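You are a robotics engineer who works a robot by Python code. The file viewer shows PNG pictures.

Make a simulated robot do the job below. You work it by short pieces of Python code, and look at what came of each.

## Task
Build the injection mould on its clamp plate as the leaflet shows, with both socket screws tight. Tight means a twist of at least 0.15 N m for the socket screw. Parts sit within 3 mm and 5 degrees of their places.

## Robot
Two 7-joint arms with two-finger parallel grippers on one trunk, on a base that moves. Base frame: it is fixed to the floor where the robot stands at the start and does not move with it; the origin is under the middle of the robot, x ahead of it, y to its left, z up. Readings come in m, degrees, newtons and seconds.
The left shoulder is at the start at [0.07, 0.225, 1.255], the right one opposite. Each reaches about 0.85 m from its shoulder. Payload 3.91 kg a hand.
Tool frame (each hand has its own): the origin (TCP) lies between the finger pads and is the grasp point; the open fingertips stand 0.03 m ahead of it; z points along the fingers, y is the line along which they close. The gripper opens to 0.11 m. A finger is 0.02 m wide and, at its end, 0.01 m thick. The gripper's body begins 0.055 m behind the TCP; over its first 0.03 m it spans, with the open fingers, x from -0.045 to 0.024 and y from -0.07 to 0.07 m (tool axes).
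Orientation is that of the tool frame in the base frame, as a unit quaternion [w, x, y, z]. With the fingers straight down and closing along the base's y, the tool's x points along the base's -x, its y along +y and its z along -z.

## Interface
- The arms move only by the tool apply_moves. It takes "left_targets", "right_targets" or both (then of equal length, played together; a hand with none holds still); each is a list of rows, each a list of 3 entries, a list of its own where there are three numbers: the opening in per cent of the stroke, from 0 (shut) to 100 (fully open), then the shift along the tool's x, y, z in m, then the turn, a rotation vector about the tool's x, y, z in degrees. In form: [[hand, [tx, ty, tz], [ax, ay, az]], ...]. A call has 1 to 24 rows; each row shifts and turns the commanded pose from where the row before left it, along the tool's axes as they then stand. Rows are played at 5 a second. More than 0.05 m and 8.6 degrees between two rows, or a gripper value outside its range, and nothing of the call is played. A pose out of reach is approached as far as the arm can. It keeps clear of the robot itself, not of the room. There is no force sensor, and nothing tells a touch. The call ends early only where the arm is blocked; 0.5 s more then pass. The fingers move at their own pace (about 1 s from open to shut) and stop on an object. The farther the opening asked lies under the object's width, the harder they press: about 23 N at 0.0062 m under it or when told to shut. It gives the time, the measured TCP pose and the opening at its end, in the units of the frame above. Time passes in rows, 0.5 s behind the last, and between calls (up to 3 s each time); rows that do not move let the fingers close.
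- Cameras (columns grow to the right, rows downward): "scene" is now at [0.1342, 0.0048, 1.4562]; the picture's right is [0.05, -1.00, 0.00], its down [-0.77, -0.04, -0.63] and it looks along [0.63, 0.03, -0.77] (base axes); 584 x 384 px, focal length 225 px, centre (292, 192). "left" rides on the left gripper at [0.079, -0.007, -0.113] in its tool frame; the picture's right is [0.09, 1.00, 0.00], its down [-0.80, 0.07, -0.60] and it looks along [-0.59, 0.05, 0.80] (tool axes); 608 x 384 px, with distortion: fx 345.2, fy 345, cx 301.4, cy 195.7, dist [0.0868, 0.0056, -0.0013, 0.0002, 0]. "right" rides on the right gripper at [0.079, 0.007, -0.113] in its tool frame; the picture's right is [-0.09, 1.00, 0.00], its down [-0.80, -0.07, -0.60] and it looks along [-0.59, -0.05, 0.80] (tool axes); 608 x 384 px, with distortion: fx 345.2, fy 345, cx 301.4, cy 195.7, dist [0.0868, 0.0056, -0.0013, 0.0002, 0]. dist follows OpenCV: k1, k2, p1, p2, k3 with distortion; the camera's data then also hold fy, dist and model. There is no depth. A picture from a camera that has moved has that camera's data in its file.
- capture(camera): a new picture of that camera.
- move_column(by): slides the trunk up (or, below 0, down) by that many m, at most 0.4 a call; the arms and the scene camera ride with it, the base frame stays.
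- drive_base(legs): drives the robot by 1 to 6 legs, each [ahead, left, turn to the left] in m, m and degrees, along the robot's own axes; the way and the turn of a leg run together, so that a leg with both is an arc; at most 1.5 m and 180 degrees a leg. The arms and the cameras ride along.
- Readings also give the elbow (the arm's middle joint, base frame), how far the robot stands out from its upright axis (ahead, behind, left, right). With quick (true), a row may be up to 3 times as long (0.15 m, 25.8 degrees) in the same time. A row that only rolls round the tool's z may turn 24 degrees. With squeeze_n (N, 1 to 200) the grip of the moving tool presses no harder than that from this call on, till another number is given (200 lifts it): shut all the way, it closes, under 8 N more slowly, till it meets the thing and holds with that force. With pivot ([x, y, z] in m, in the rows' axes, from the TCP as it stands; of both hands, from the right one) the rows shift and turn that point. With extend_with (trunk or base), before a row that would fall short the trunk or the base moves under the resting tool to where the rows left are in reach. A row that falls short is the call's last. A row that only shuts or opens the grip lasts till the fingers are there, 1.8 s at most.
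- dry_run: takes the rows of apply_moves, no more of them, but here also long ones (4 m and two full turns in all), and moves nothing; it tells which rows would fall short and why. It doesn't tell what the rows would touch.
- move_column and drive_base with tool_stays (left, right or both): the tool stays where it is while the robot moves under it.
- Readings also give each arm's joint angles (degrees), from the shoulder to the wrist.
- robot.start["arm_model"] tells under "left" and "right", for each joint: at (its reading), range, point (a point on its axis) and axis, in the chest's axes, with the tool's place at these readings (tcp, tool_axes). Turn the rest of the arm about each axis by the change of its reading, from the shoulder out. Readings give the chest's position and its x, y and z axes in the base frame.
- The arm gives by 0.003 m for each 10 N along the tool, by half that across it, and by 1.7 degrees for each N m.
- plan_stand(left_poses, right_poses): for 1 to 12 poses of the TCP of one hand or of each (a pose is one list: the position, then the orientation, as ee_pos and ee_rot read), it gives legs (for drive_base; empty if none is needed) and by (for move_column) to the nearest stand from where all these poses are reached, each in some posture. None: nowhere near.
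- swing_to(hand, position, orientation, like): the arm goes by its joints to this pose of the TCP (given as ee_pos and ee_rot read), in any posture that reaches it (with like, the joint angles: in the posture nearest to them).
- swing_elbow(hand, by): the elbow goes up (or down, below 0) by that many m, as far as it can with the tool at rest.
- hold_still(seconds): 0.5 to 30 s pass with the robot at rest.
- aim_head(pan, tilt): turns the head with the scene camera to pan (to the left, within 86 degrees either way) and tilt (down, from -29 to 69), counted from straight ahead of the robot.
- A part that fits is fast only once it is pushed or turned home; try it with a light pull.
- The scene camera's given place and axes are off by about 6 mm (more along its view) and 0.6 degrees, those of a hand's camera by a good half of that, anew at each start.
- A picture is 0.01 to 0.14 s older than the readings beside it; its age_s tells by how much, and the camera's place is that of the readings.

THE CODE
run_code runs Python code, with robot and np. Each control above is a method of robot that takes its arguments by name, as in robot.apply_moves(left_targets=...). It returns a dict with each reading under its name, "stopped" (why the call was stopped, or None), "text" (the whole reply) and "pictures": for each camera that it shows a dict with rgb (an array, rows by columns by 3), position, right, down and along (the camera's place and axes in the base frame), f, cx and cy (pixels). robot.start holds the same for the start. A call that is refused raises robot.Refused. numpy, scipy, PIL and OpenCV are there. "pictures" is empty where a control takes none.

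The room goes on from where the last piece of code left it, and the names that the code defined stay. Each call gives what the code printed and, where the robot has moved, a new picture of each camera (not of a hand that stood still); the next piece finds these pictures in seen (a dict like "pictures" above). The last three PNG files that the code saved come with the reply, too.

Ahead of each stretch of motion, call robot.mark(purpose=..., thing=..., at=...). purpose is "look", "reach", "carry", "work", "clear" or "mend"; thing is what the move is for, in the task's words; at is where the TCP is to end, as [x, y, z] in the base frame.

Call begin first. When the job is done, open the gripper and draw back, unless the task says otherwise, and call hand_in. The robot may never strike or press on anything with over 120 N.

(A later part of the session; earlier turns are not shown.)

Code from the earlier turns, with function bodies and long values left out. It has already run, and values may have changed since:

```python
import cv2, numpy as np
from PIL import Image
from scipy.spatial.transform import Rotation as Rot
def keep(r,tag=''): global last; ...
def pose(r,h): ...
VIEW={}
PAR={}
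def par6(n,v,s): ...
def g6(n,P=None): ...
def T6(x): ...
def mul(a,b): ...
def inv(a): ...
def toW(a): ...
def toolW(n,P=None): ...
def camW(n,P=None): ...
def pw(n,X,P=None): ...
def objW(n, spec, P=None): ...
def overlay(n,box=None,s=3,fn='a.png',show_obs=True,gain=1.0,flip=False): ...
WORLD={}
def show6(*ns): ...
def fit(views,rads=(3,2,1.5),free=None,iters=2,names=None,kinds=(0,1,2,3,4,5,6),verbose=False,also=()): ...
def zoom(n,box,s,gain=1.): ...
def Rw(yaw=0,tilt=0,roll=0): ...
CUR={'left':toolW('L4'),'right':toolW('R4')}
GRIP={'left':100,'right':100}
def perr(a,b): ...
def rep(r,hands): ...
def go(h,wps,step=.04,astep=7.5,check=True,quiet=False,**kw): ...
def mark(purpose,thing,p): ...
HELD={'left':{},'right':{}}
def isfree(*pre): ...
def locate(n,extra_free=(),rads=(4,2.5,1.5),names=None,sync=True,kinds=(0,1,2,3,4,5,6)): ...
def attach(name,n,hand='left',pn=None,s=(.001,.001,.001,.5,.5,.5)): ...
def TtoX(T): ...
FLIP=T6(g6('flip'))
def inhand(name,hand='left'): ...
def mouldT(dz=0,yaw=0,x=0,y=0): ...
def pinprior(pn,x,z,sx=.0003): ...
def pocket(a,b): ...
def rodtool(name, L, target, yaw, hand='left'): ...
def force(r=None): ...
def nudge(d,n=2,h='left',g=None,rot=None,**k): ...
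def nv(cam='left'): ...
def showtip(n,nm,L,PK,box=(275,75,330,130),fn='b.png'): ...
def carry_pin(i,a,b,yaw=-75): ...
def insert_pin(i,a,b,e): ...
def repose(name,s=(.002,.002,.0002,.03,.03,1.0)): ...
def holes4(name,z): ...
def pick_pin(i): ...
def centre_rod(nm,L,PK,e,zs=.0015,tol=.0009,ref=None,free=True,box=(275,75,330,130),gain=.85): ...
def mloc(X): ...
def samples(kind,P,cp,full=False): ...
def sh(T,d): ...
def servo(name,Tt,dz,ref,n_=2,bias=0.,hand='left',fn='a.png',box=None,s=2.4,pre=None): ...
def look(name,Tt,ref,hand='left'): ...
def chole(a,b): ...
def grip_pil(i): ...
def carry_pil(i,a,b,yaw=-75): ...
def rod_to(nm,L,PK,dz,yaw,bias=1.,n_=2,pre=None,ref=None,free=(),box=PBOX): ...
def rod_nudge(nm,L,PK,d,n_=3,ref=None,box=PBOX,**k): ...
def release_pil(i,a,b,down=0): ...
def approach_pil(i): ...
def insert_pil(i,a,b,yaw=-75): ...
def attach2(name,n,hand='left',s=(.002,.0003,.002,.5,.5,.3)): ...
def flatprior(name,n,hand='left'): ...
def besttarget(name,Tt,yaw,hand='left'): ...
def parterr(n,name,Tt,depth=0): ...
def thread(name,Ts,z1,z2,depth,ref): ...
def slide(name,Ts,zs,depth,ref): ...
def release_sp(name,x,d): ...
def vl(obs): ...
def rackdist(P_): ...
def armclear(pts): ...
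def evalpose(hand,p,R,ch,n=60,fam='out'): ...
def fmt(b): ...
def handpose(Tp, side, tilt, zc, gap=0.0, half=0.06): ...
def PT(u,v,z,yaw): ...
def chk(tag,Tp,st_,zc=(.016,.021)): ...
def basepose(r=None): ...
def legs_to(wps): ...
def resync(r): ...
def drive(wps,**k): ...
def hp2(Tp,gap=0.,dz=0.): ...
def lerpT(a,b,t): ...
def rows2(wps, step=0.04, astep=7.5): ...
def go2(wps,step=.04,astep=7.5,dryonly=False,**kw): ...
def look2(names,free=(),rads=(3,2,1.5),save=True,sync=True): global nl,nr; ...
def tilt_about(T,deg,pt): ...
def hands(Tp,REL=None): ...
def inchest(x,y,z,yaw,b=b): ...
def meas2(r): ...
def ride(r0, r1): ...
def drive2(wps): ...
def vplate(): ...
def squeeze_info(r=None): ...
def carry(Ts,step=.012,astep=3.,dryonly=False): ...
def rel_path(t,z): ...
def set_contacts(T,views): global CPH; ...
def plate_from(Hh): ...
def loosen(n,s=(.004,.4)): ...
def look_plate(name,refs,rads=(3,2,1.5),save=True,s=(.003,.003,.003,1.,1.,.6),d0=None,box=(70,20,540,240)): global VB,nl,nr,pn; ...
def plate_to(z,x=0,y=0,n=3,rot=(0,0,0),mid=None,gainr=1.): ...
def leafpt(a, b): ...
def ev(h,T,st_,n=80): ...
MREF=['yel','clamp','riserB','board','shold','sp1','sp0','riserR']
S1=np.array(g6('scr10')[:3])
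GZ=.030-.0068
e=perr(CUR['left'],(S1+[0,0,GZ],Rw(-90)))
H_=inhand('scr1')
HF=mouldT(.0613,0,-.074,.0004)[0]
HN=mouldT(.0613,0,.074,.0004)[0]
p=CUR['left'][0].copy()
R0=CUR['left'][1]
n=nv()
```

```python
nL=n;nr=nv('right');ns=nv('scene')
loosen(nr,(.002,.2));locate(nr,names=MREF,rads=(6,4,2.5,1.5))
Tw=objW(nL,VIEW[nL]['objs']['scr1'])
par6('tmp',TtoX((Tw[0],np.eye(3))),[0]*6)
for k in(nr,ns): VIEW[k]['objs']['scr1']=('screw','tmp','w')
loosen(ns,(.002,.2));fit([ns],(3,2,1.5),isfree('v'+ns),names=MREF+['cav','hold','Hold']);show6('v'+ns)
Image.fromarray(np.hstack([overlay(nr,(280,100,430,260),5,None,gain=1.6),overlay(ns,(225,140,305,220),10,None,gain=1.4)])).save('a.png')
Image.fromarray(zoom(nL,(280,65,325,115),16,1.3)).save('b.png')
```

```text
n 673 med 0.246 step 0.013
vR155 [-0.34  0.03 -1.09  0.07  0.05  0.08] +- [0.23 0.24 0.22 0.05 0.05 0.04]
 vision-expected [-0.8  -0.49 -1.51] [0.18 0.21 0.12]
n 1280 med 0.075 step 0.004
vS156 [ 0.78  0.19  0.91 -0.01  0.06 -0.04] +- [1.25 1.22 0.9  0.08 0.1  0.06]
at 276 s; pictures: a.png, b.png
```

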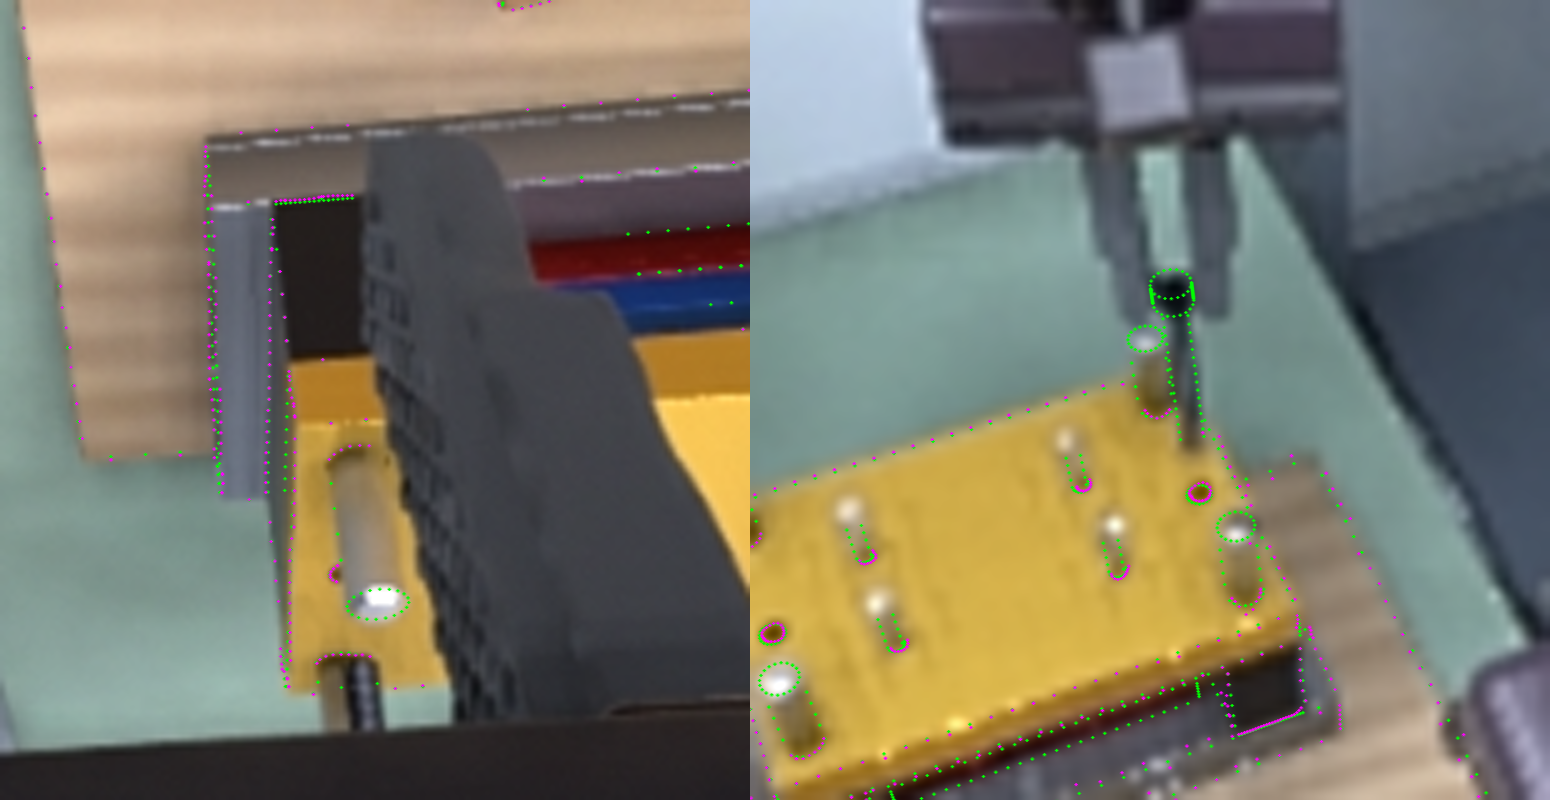

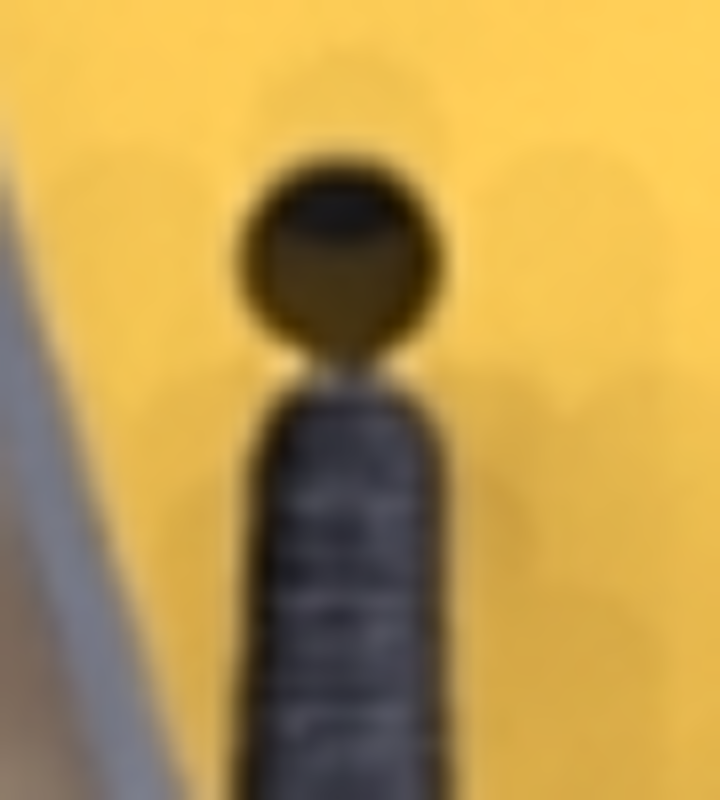

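```python
from scipy.optimize import least_squares
Tt=toolW(nL)
def tipres(x,show=False):
    L,ay,ax=x;Hs=mul(Tt,mul(FLIP,T6([g6('scr1H')[0],0,g6('scr1H')[2],ax,ay,0])));tip=Hs[0]-Hs[1][:,2]*L;o=[]
    for k,px_,s in((nL,(301.06,87.7),.3),(nr,(351.1,230.9),.5),(ns,(268.5,184.2),.6)):
        cp=camW(k)[0];d=cp-tip;d[2]=0;d/=np.linalg.norm(d);o.append((pw(k,tip+d*.0035)[0]-px_)/s)
    if show: print('tip-hole',((tip-HF)*1e3).round(2),np.round(o,2))
    return np.r_[np.concatenate(o),ay/2,ax/.5]
s_=least_squares(tipres,[.075,0,0],x_scale=[.001,.3,.3]);print(s_.x,np.sqrt(np.diag(np.linalg.inv(s_.jac.T@s_.jac))));tipres(s_.x,True)
fit([nL],(2,1.5),isfree('scr1H'),names=['scr1']);show6('scr1H')
```

```text
[0.0773 0.2798 0.204 ] [0.0007 0.2441 0.1366]
tip-hole [ 0.04 -0.12 22.65] [[-0.22  0.15]
 [ 0.41  0.14]
 [ 0.6   1.74]]
n 260 med 0.239 step 0.034
scr1H [ -0.47   0.05 -22.82   0.26  -0.13   0.  ] +- [0.14 0.09 0.19 0.13 0.77 0.  ]
at 276 s; pictures: none, as the robot has not moved
```

```python
PAR['wL']=.070;LS=.0778
par6('scr1H',[-.0003,0,-.0228,.22,.1,0],[.0002,.0001,.0002,.2,.4,0])
PREF=MREF+['pil0','pil1','pil2','pil3']
def scr_look(nm,HP,free=(),rads=(3,1.5,1.2),box=(240,40,370,190)):
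    n=nv();loosen(n,(.002,.2));locate(n,free,names=PREF+([nm] if free else []),rads=rads)
    T=objW(n,VIEW[n]['objs'][nm]);tip=T[0]-T[1][:,2]*LS
    print(n,'tip-hole',((tip-HP)*1e3).round(2),'head-hole',((T[0]-HP)*1e3).round(2),'axis',np.degrees(T[1][:2,2]).round(2));overlay(n,box,5,gain=1.3);return n,tip-HP
p=CUR['left'][0];T=objW(nL,VIEW[nL]['objs']['scr1']);tip=T[0]-T[1][:,2]*LS
tgt=rodtool('scr1',LS,HF+[0,0,.0035],-20);print(perr(tgt,CUR['left']))
# half of the lean correction: the arm takes up part of its lag by itself
Rh=lerpT(CUR['left'],tgt,.5)[1];H_=inhand('scr1');ph=HF+[0,0,.0035]-Rh@(H_[0]-H_[1][:,2]*LS)
r=go('left',[(ph,Rh,dict(n=3))],quiet=True)
n,e=scr_look('scr1',HF)
```

```text
(array([ -0.91,   0.88, -18.54]), array([-0.44, -0.48,  0.38]))
n 204 med 0.323 step 0.011
vL157 [-0.34  0.63  0.56  0.05  0.16  0.08] +- [0.16 0.13 0.16 0.06 0.1  0.04]
 vision-expected [-0.17 -0.01  0.32] [ 0.05 -0.12 -0.17]
L157 tip-hole [0.04 0.07 3.82] head-hole [ 0.21 -0.3  81.62] axis [ 0.12 -0.27]
at 277 s; pictures: scene, left, a.png
```

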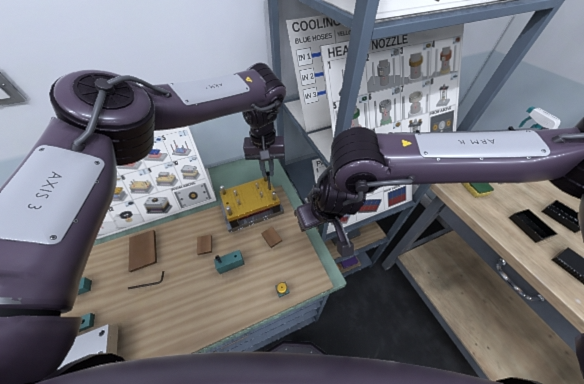

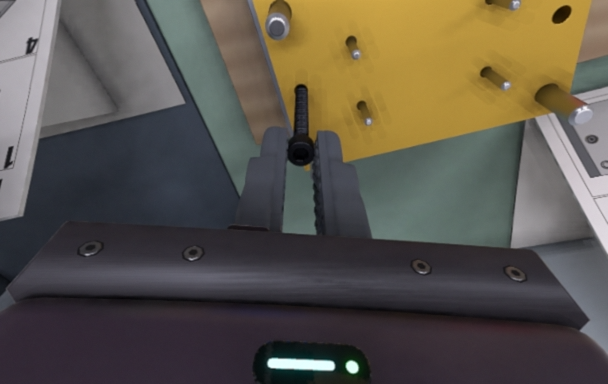

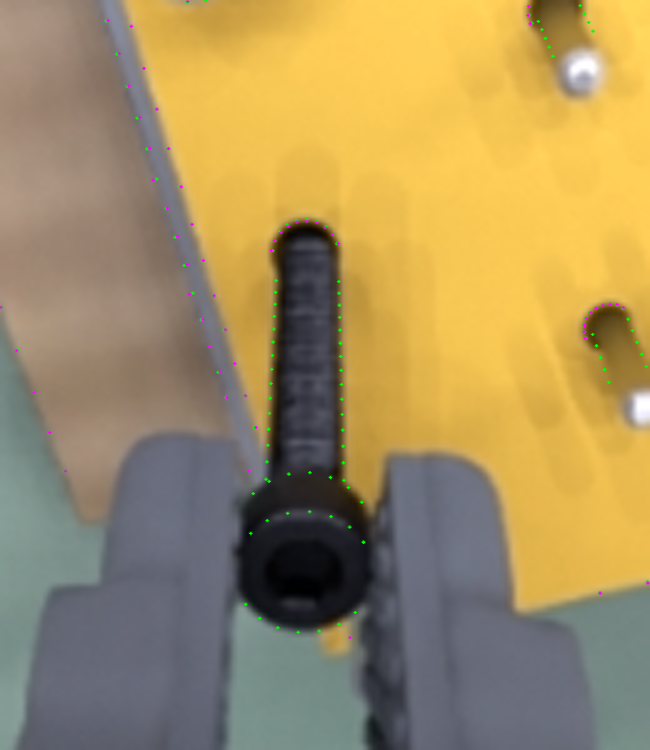

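```python
r=nudge([-.0001,.0002,-.012],3,quiet=True);print(force())
n,e=scr_look('scr1',HF,free=('scr1H',))
```

```text
[ 0.1842 -0.1534  1.3486]
n 249 med 0.277 step 0.007
vL158 [ 0.02 -0.03  0.68 -0.05  0.21  0.06] +- [0.15 0.12 0.16 0.06 0.1  0.03]
scr1H [ -0.44   0.03 -22.88   0.24   0.1    0.  ] +- [0.12 0.07 0.18 0.11 0.38 0.  ]
 vision-expected [-0.82  0.2   1.47] [0.02 0.04 0.02]
L158 tip-hole [-1.06  0.6  -6.79] head-hole [-0.85  0.18 71.01] axis [ 0.16 -0.3 ]
at 278 s; pictures: scene, left, a.png
```

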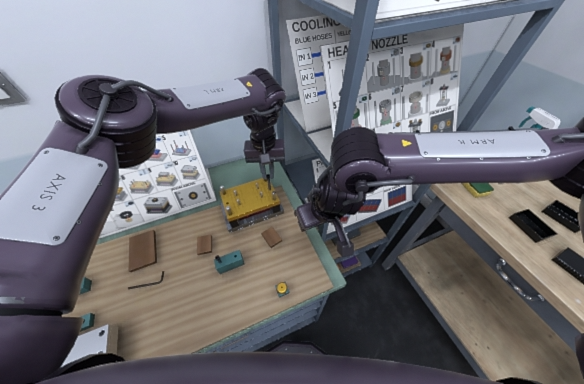

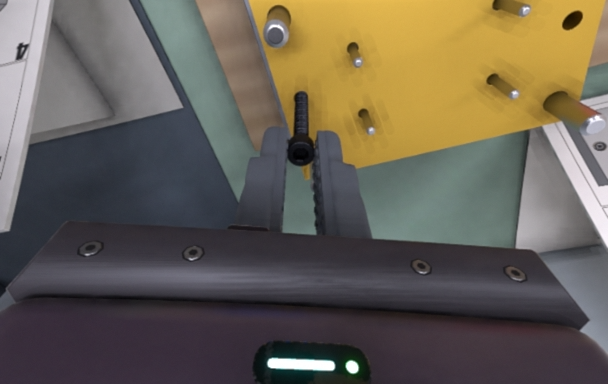

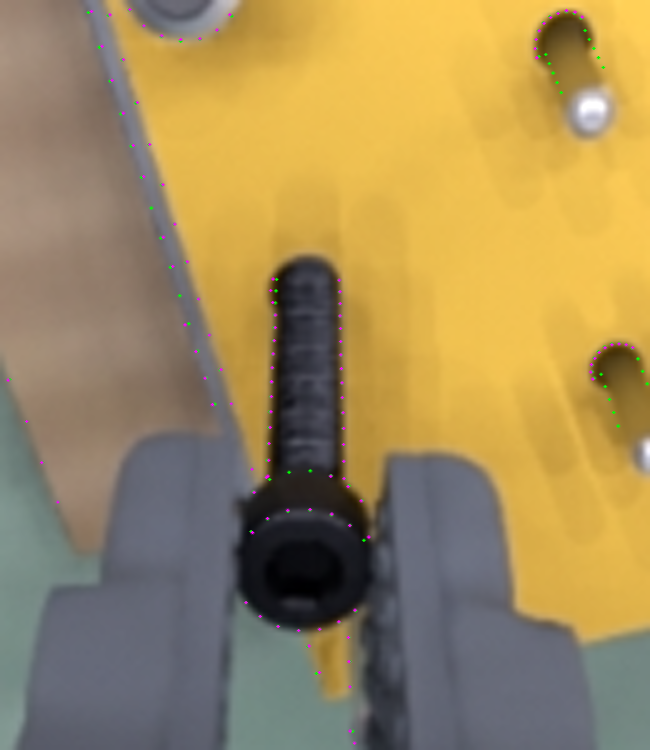

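```python
r=nudge([.0007,-.0003,-.018],3,quiet=True);print(force())
n,e=scr_look('scr1',HF,free=('scr1H',))
if e[2]<-.022:
    T=objW(n,VIEW[n]['objs']['scr1']);d=HF-T[0]
    r=nudge([d[0]*.8,d[1]*.8,-.056-e[2]],4,quiet=True);print(force())
    n,e=scr_look('scr1',HF,free=('scr1H',),box=(200,40,400,220))
```

```text
[ 0.1853 -0.1527  1.3454]
n 203 med 0.25 step 0.002
vL159 [0.74 0.04 0.54 0.01 0.2  0.07] +- [0.12 0.1  0.15 0.06 0.1  0.03]
scr1H [ -0.44   0.03 -22.87   0.26   0.13   0.  ] +- [0.12 0.07 0.18 0.13 0.38 0.  ]
 vision-expected [ 0.08 -0.15 -0.48] [ 0.02 -0.02 -0.01]
L159 tip-hole [ -0.29   0.22 -25.27] head-hole [-0.07 -0.26 52.53] axis [ 0.16 -0.35]
[ 0.1855 -0.1527  1.3454]
n 151 med 0.275 step 0.006
vL160 [-0.22 -0.58  1.06 -0.01  0.28  0.05] +- [0.07 0.07 0.13 0.06 0.09 0.04]
scr1H [ -0.43  -0.01 -22.87   0.2    0.09   0.  ] +- [0.12 0.08 0.18 0.19 0.39 0.  ]
 vision-expected [-0.74  0.41  0.22] [ 0.04  0.07 -0.01]
L160 tip-hole [ -1.06   0.77 -55.78] head-hole [-0.78  0.33 22.02] axis [ 0.21 -0.32]
at 280 s; pictures: scene, left, a.png
```

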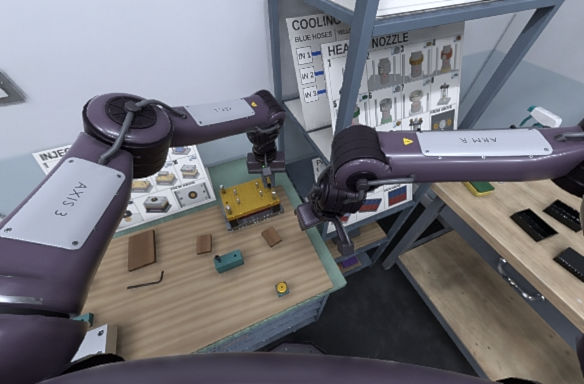

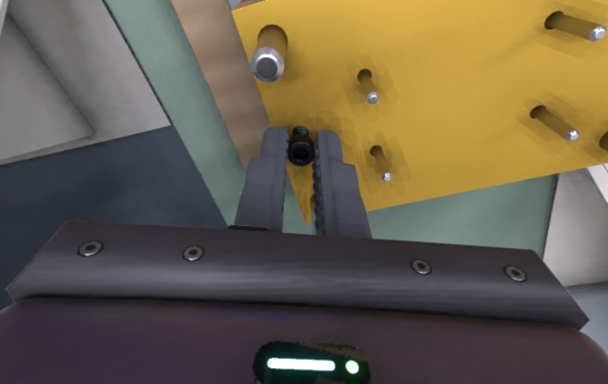

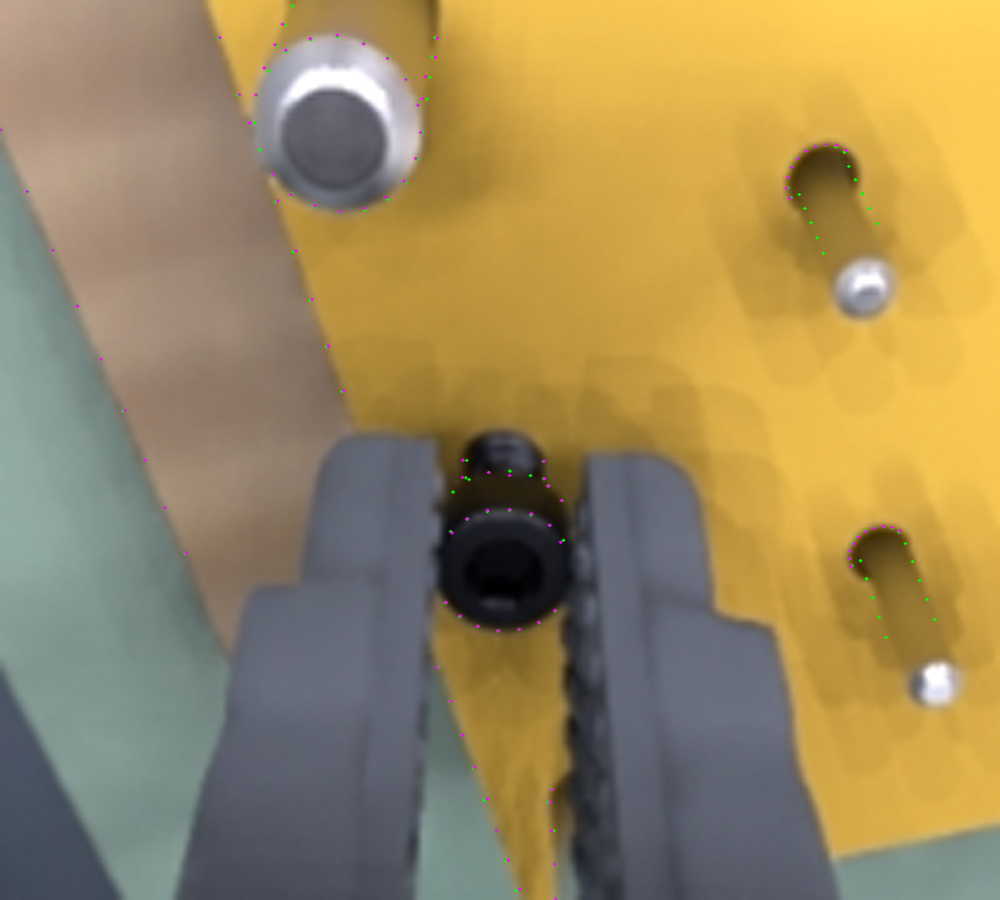

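```python
r=nudge([.0004,-.0002,-.0085],3,quiet=True);print(force())
n,e=scr_look('scr1',HF,free=('scr1H',),box=(200,40,400,220))
print([l for l in last['text'].split('\n') if 'allow' in l or 'joint' in l])
```

```text
[ 0.1853 -0.1524  1.3454]
n 150 med 0.224 step 0.002
vL161 [ 0.03 -0.54 -0.13 -0.05  0.25  0.05] +- [0.06 0.06 0.12 0.06 0.08 0.04]
scr1H [ -0.15  -0.   -22.72   0.22   0.08   0.  ] +- [0.12 0.09 0.18 0.2  0.39 0.  ]
 vision-expected [ 0.48 -0.13  0.09] [-0.06  0.03  0.03]
L161 tip-hole [  0.05   0.28 -64.04] head-hole [ 0.35 -0.1  13.76] axis [ 0.22 -0.28]
['left_joint angles: [92.8, 5.7, -122.7, 48.4, -66.3, 22.8, 142.7]', 'right_joint angles: [95.9, 29.1, -99.1, 118.9, -72.6, -16.6, 151.9]', "left joints allow a turn about the tool's z of: [330.0, -50.0]"]
at 281 s; pictures: scene, left, a.png
```

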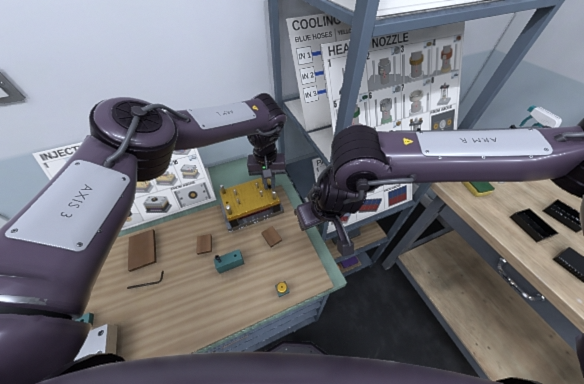

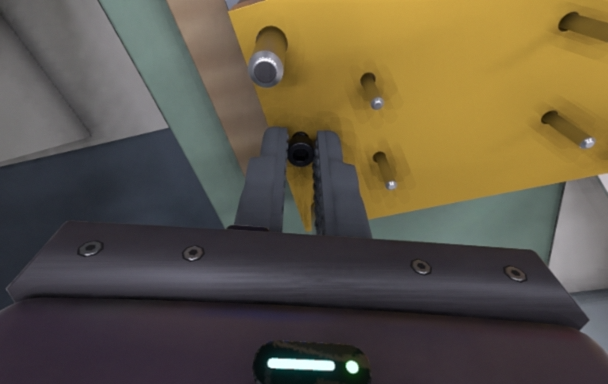

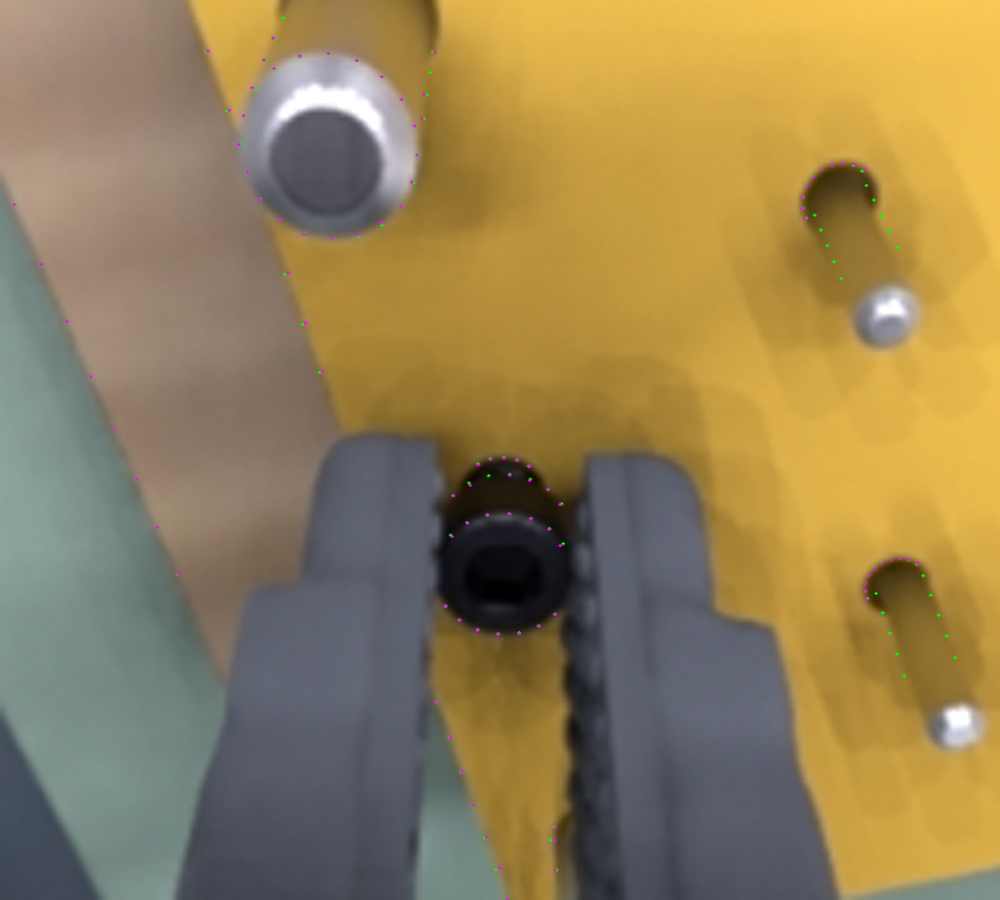

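```python
r=nudge([0,0,-.002],2,quiet=True);print(force())
par6('scr1H',g6('scr1H'),[.0005,.0001,.001,.2,.4,0])
n,e=scr_look('scr1',HF,free=('scr1H',),box=(200,40,400,220))
```

```text
[ 0.1835 -0.1518  1.3464]
n 146 med 0.255 step 0.009
vL162 [-0.34 -0.36 -0.11 -0.01  0.24  0.03] +- [0.06 0.06 0.12 0.06 0.08 0.04]
scr1H [ -0.18  -0.   -22.85   0.22   0.09   0.  ] +- [0.35 0.09 0.63 0.2  0.39 0.  ]
 vision-expected [0.11 0.15 1.42] [ 0.06 -0.07  0.02]
L162 tip-hole [  0.24   0.54 -64.75] head-hole [ 0.46  0.08 13.05] axis [ 0.17 -0.34]
at 282 s; pictures: scene, a.png
```

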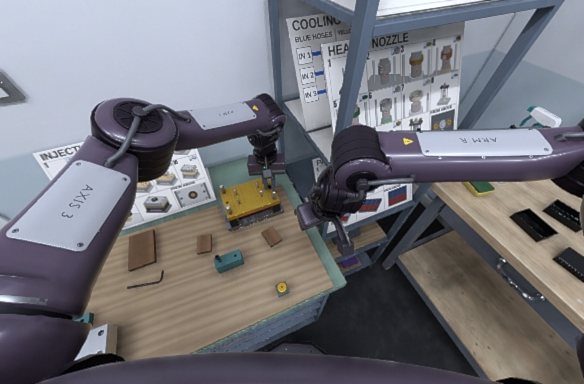

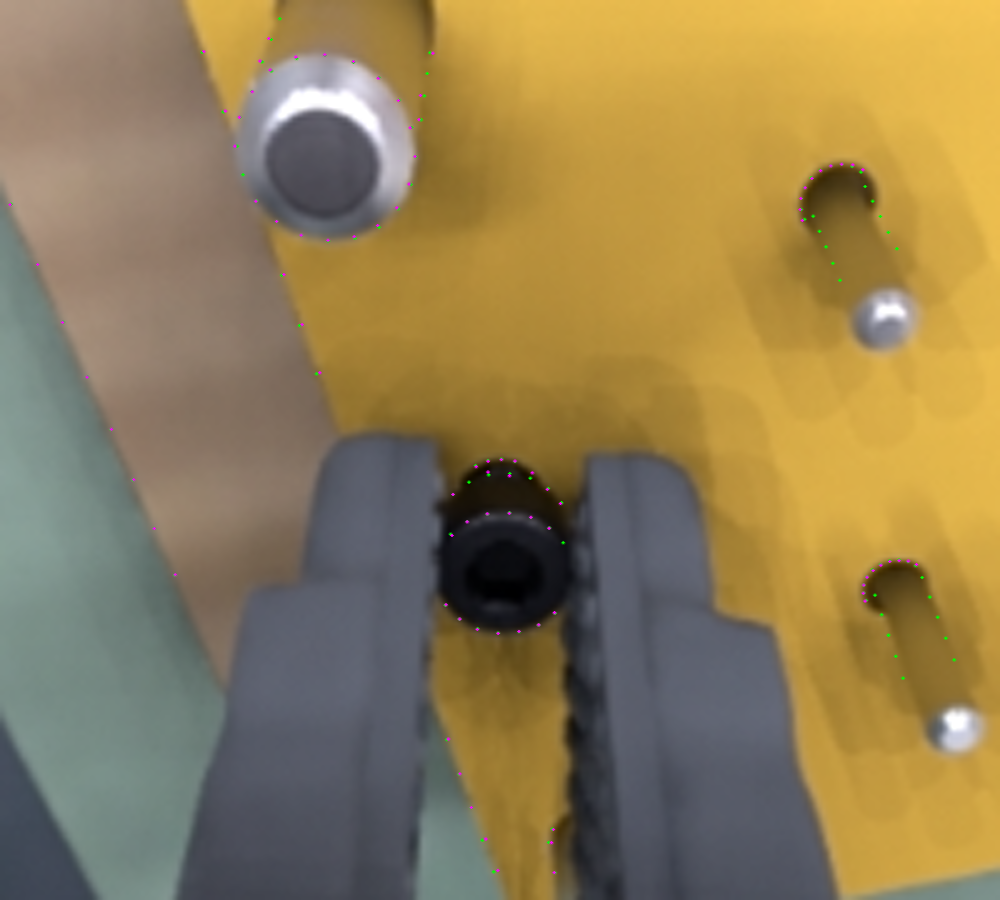

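```python
def rollrows(deg,dz,g,maxd=23.5):
    n=int(np.ceil(abs(deg)/maxd));return [[g,[0,0,dz/n],[0,0,deg/n]] for i in range(n)]
def play(rows,h='left',**kw):
    t=robot.dry_run(**{h+'_targets':rows})['text']
    if not t.startswith('every row'): raise RuntimeError(t)
    r=keep(robot.apply_moves(**{h+'_targets':rows},**kw));p,R=CUR[h]
    for g,d,a in rows: p=p+R@np.array(d);R=R@Rot.from_rotvec(np.radians(a)).as_matrix()
    CUR[h]=(p,R);GRIP[h]=rows[-1][0];rep(r,(h,))
    if r['stopped'] or 'short by' in r['text']: CUR[h]=toW(pose(r,h));raise RuntimeError('ended early')
    return r
def yawof(R): return np.degrees(np.arctan2(-R[1,0],-R[0,0]))
print(yawof(CUR['left'][1]),yawof(Rw(-20)))
mark('work','socket screw',HF+[0,0,.031])
r=play(rollrows(207,.0003,0))
n,e=scr_look('scr1',HF,free=('scr1H',),box=(200,40,400,220));print(yawof(CUR['left'][1]))
```

```text
-20.31607831458526 -19.999999999999996
t 284.2 stopped None
 left [ 0.7855 -0.3235  0.9891] grip 0.0123 q [94, 5, -127, 50, -63, 26, -62] elb [ 0.62 -0.1   1.36] read-exp [-1.98  0.84 -0.4 ] [ 0.21 -0.28 -0.02] chest [ 0.185 -0.152  1.347]
n 238 med 0.317 step 0.095
vL163 [ 0.85 -1.47  0.9  -0.04  0.18  0.04] +- [0.09 0.24 0.49 0.12 0.09 0.04]
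scr1H [  0.07  -0.   -22.89   0.22   0.18   0.  ] +- [0.36 0.09 0.63 0.2  0.4  0.  ]
 vision-expected [-0.74 -0.3  -0.17] [ 0.13 -0.02  0.02]
L163 tip-hole [ -0.38  -0.24 -65.26] head-hole [-0.15 -0.18 12.54] axis [0.17 0.05]
132.7000759821819
at 284 s; pictures: scene, left, a.png
```

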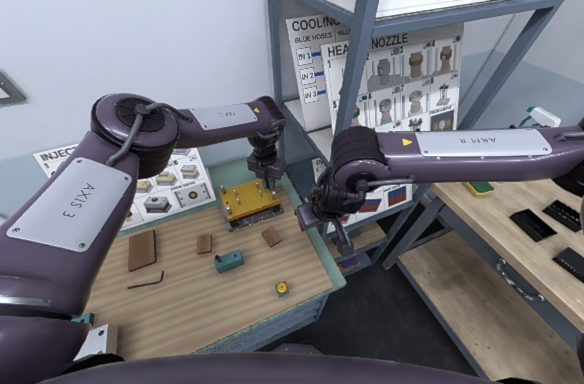

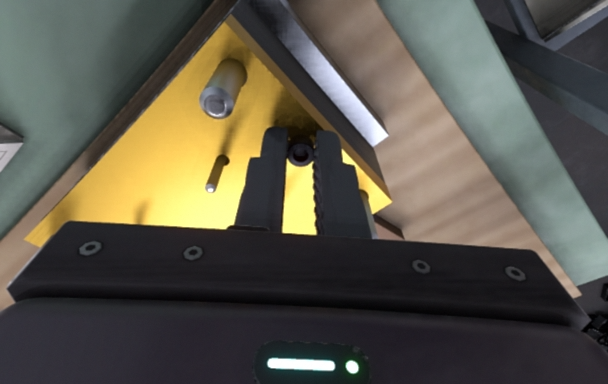

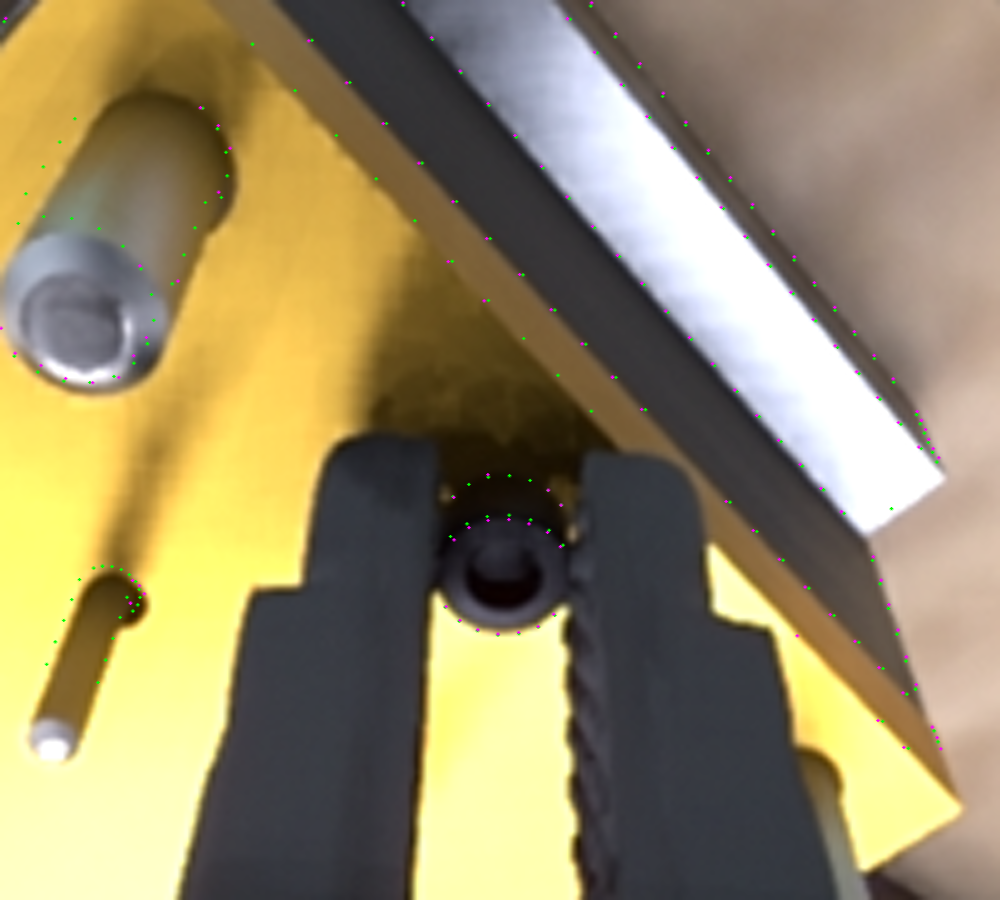

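```python
par6('yelM',[0,0,.0613,0,0,0],[.0008,.0008,.0003,.05,.05,.4])
PREF=['yel','clamp','riserB','board','shold','sp1','sp0','riserR']
for k in('sp0M','sp1M'): show6(k)
VIEW[n]['obs']={}
fit([n],(4,2.5,1.5),isfree('v'+n,'yelM'),names=['yel','clamp','board']);show6('v'+n,'yelM')
T=objW(n,VIEW[n]['objs']['scr1']);print((T[0]-mouldT(.0613,0,-.074,0)[0])*1e3)
overlay(n,(20,0,520,240),2.5,gain=1.2);
```

```text
sp0M [74.15  0.32 45.9   0.    0.    0.01] +- [0. 0. 0. 0. 0. 0.]
sp1M [-73.98   0.39  45.67   0.    -0.     0.  ] +- [0. 0. 0. 0. 0. 0.]
n 204 med 0.273 step 0.022
vL163 [ 0.16 -1.58  0.2   0.02  0.16  0.01] +- [0.36 0.28 0.43 0.15 0.17 0.05]
yelM [-0.25  1.6  61.28  0.    0.    0.06] +- [0.21 0.27 0.28 0.05 0.05 0.08]
[-1.2331 -0.2715 11.8333]
at 284 s; pictures: a.png
```

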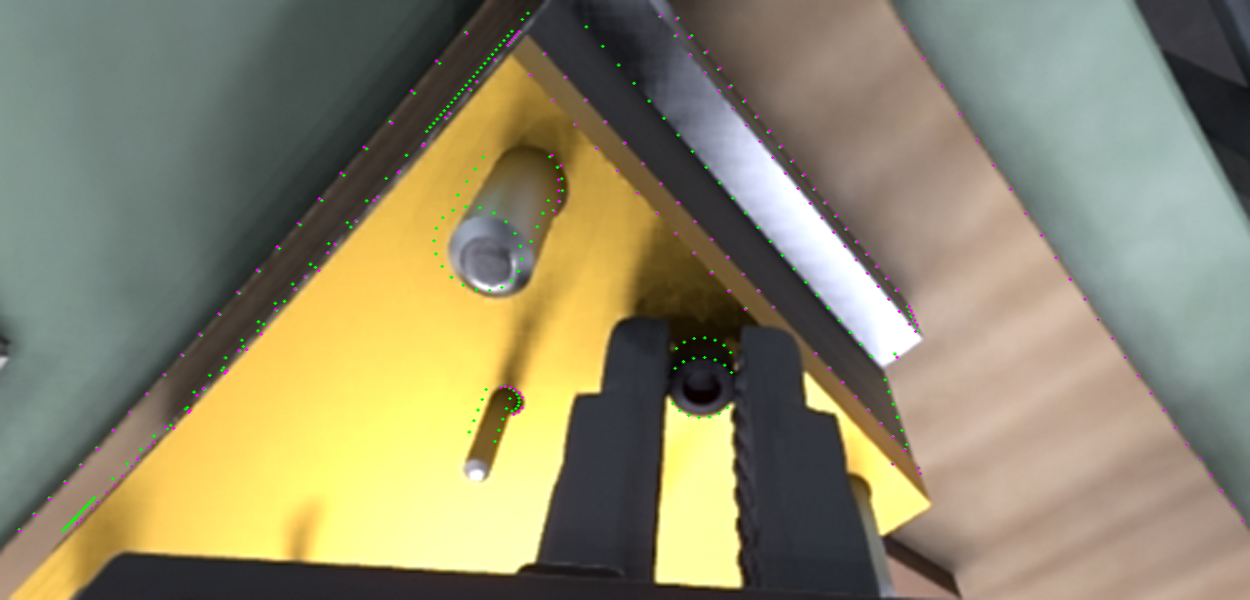

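```python
CUR['left']=toolW(n)
r=play([[18,[0,0,0],[0,0,0]]]+rollrows(-230,0,18))
sp=HELD['left'].pop('scr1');par6('scr1M',[-.074,0,.0613+.0122,0,0,0],[.0007,.0007,.002,.3,.3,0]);WORLD['scr1']=('screw','scr1M',WORLD['clamp'])
def scr_look2(nm,box=(200,40,400,220),rads=(4,2.5,1.5)):
    n=nv();loosen(n,(.002,.2));locate(n,('yelM',nm+'M'),names=PREF+[nm],rads=rads)
    T=objW(n,WORLD[nm]);A=mul(inv(toolW(n)),T);print(n,'screw in tool frame',(A[0]*1e3).round(2),'TCP in mould',(mul(inv(mouldT()),toolW(n))[0]*1e3).round(2),'yaw %.2f'%yawof(CUR['left'][1]));overlay(n,box,5,gain=1.3);return n
n=scr_look2('scr1',box=(170,0,420,200))
```

```text
t 287.4 stopped None
 left [ 0.7883 -0.3243  0.9881] grip 0.0204 q [85, 6, -104, 40, -77, 8, 154] elb [ 0.62 -0.1   1.32] read-exp [ 2.26  0.44 -0.52] [ 0.05 -0.2   0.14] chest [ 0.186 -0.153  1.348]
n 197 med 0.288 step 0.141
vL164 [ 0.68 -1.02 -0.7   0.16  0.14  0.06] +- [0.36 0.23 0.36 0.1  0.13 0.13]
yelM [-0.65  0.12 61.33 -0.02  0.02 -0.65] +- [0.21 0.22 0.29 0.05 0.05 0.15]
scr1M [-74.47  -1.01  74.25  -0.    -0.01   0.  ] +- [0.21 0.46 0.82 0.3  0.29 0.  ]
 vision-expected [ 3.86 -0.6  -1.15] [ 0.16 -0.12  0.21]
L164 screw in tool frame [ 1.7   0.49 20.62] TCP in mould [-75.02  -2.74  94.87] yaw 2.88
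at 287 s; pictures: scene, left, a.png
```

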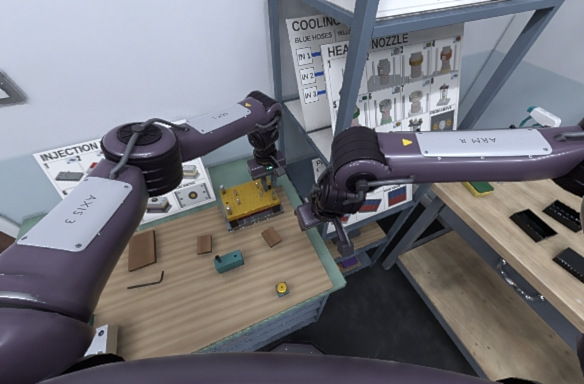

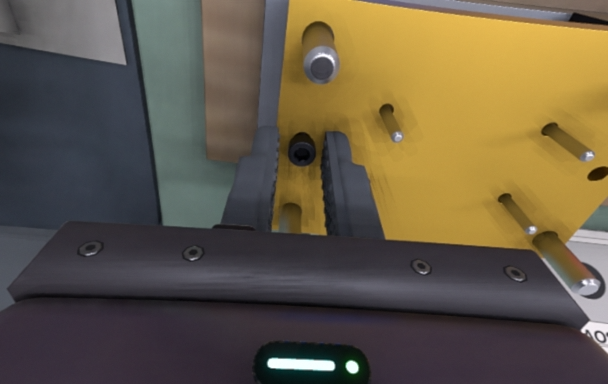

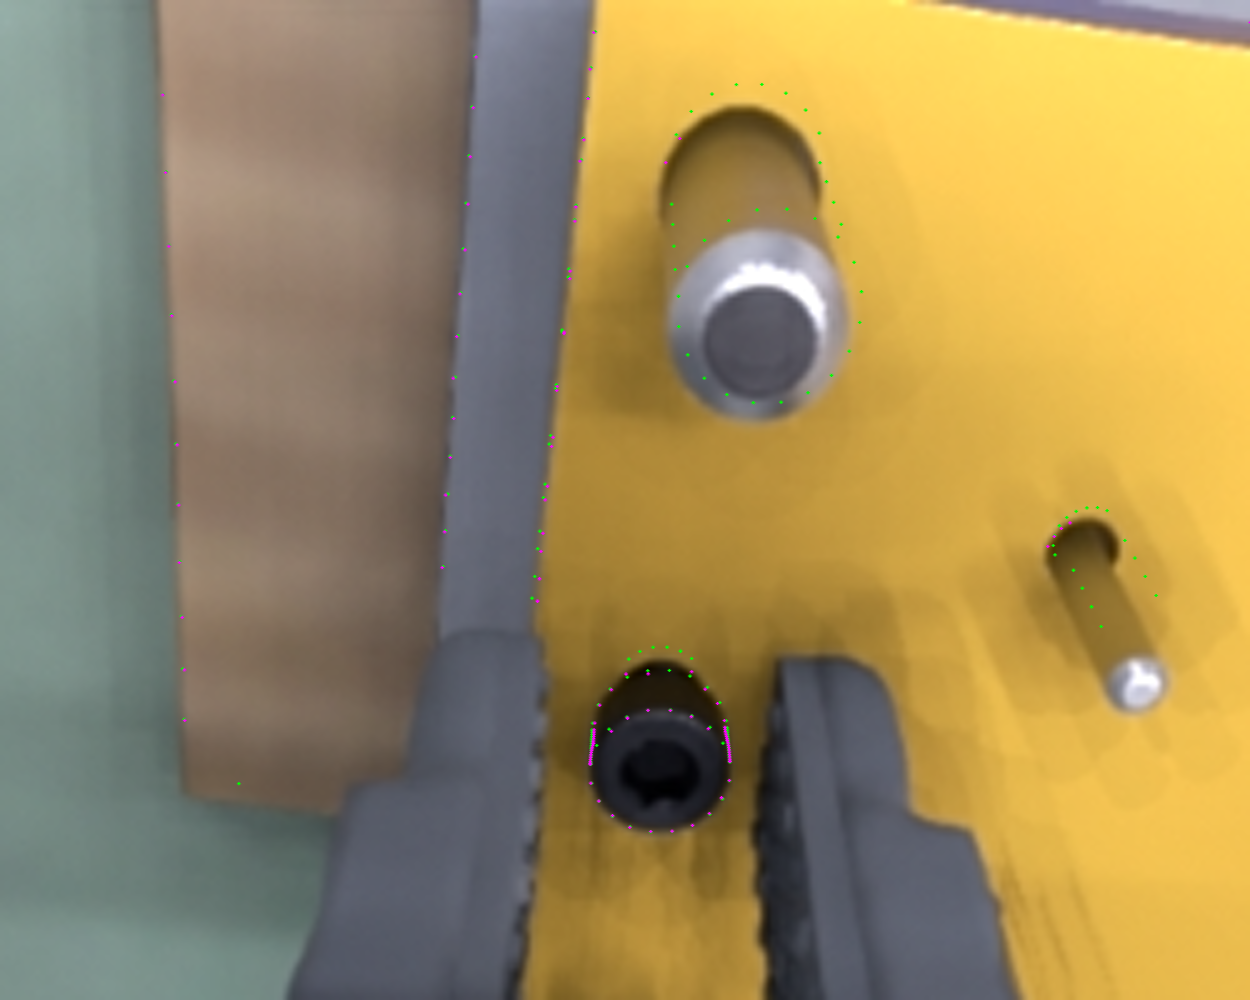

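```python
par6('yelM',[0,0,.0613,0,0,0],[.0008,.0008,.0003,.05,.05,.3]);par6('scr1M',[-.074,0,.0613+.0122,0,0,0],[.0007,.0007,.002,.3,.3,0])
for i in range(6): PAR['v%s.%d'%(n,i)]=0.
VIEW[n]['obs']={}
fit([n],(8,6,4),isfree('v'+n),names=['yel','clamp','board'])
fit([n],(4,2.5,1.5),isfree('v'+n,'yelM','scr1M'),names=['yel','clamp','board','scr1']);show6('v'+n,'yelM','scr1M')
T=objW(n,WORLD['scr1']);A=mul(inv(toolW(n)),T);print('screw in tool frame',(A[0]*1e3).round(2),'TCP in mould',(mul(inv(mouldT()),toolW(n))[0]*1e3).round(2))
overlay(n,(170,0,608,240),2.8,gain=1.2);
```

```text
n 143 med 0.234 step 0.013
n 220 med 0.243 step 0.01
vL164 [-0.92 -0.66  0.2   0.02  0.13  0.12] +- [0.3  0.2  0.33 0.08 0.11 0.12]
yelM [-0.02  0.69 61.22 -0.01 -0.01 -0.04] +- [0.17 0.18 0.29 0.05 0.05 0.13]
scr1M [-74.07  -0.04  74.05  -0.01  -0.01   0.  ] +- [0.19 0.45 0.81 0.3  0.29 0.  ]
screw in tool frame [ 1.06  0.53 21.72] TCP in mould [-74.66  -1.14  95.77]
at 287 s; pictures: a.png
```

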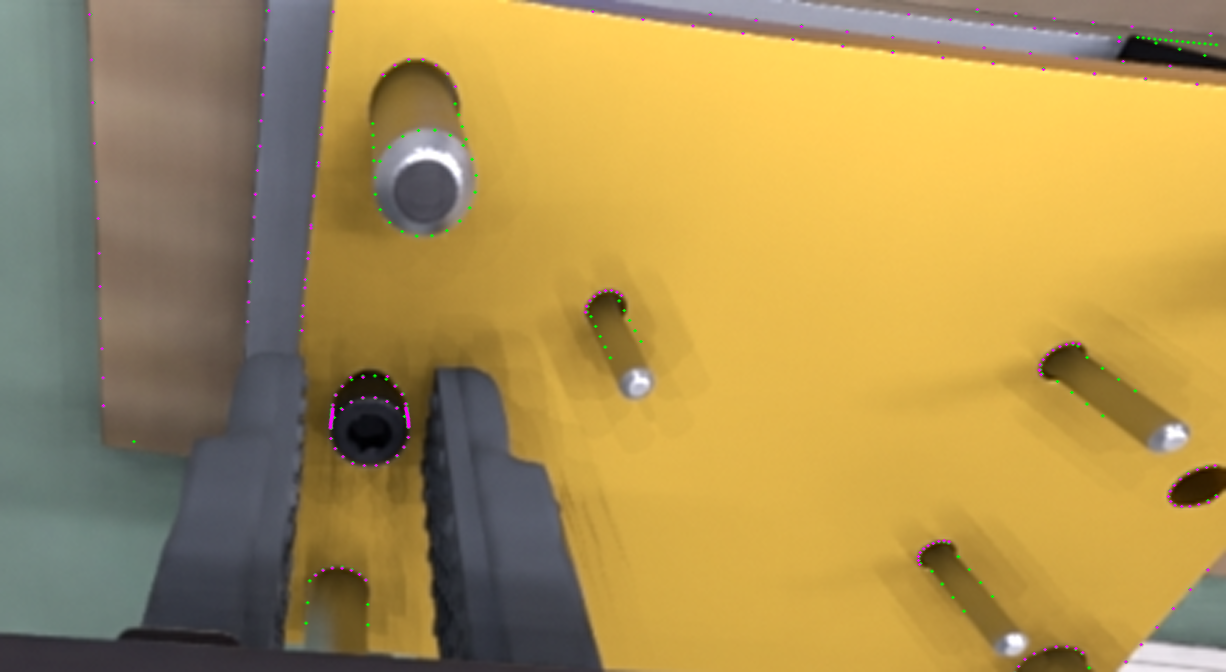

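```python
CUR['left']=toolW(n)
def scr_look2(nm,box=(170,20,420,200),rads=(3,2,1.5),save=True):
    n=nv();loosen(n,(.002,.2))
    fit([n],(8,5),isfree('v'+n),names=['yel','clamp','board'],verbose=False)
    x=g6(nm+'M');par6(nm+'M',[np.sign(x[0])*.074,.0002,x[2],0,0,0],[.0003,.00015,.003,.1,.1,0])
    fit([n],rads,isfree('v'+n,'yelM',nm+'M'),names=['yel','clamp','board',nm]);show6('v'+n,'yelM',nm+'M');CUR['left']=toolW(n)
    T=objW(n,WORLD[nm]);A=mul(inv(toolW(n)),T);Ay=mul(inv(objW(n,WORLD['yel'])),T)
    print(n,'head top over yellow %.2f'%(Ay[0][2]*1e3),'screw in tool',(A[0]*1e3).round(2),'TCP in mould',(mul(inv(mouldT()),toolW(n))[0]*1e3).round(2),'yaw %.2f'%yawof(CUR['left'][1]))
    if save: overlay(n,box,5,gain=1.3)
    return n
def cycle(fw,bk,dz,shift=(0,0,0),rise=0.):
    d=(CUR['left'][1].T@np.array(shift,float)).tolist()
    rows=([[GRIP['left'],d,[0,0,0]]] if np.any(shift) else [])+[[0,[0,0,0],[0,0,0]]]+rollrows(fw,dz,0)+[[18,[0,0,0],[0,0,0]]]+(rollrows(-bk,-rise,18) if bk else [])
    return play(rows)
r=cycle(232,220,.0007,shift=(-.0006,.0004,0))
n=scr_look2('scr1')
r=cycle(220,220,.0007)
n=scr_look2('scr1')
```

```text
t 293.1 stopped None
 left [ 0.7865 -0.325   0.9877] grip 0.0200 q [86, 6, -106, 41, -76, 9, 143] elb [ 0.61 -0.1   1.32] read-exp [-1.23 -0.43  0.03] [ 0.14  0.   -0.32] chest [ 0.186 -0.153  1.347]
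n 106 med 0.258 step 0.016
n 168 med 0.237 step 0.005
vL165 [ 0.15 -0.14  0.07  0.    0.18  0.14] +- [0.45 0.2  0.32 0.08 0.11 0.14]
yelM [-0.14  0.64 61.23 -0.01 -0.01 -0.12] +- [0.18 0.46 0.29 0.05 0.05 0.14]
scr1M [-74.07   0.18  73.65   0.    -0.01   0.  ] +- [0.18 0.15 0.83 0.1  0.1  0.  ]
L165 head top over yellow 12.43 screw in tool [ 0.33  0.76 20.98] TCP in mould [-75.02  -0.11  94.63] yaw -9.26
t 298.9 stopped None
 left [ 0.7876 -0.3235  0.9868] grip 0.0199 q [85, 7, -105, 41, -76, 8, 143] elb [ 0.62 -0.09  1.32] read-exp [0.35 1.85 0.27] [-0.42  0.04  0.1 ] chest [ 0.185 -0.152  1.349]
n 105 med 0.265 step 0.017
n 171 med 0.229 step 0.001
vL166 [-0.08 -0.68  0.3  -0.01  0.1   0.09] +- [0.44 0.21 0.31 0.08 0.11 0.14]
yelM [-0.12  0.72 61.25 -0.01 -0.01 -0.08] +- [0.18 0.45 0.29 0.05 0.05 0.14]
scr1M [-74.1    0.17  72.86   0.    -0.     0.  ] +- [0.18 0.15 0.82 0.1  0.1  0.  ]
L166 head top over yellow 11.61 screw in tool [ 0.16 -0.1  21.86] TCP in mould [-74.02  -0.14  94.72] yaw -9.05
at 299 s; pictures: scene, left, a.png
```

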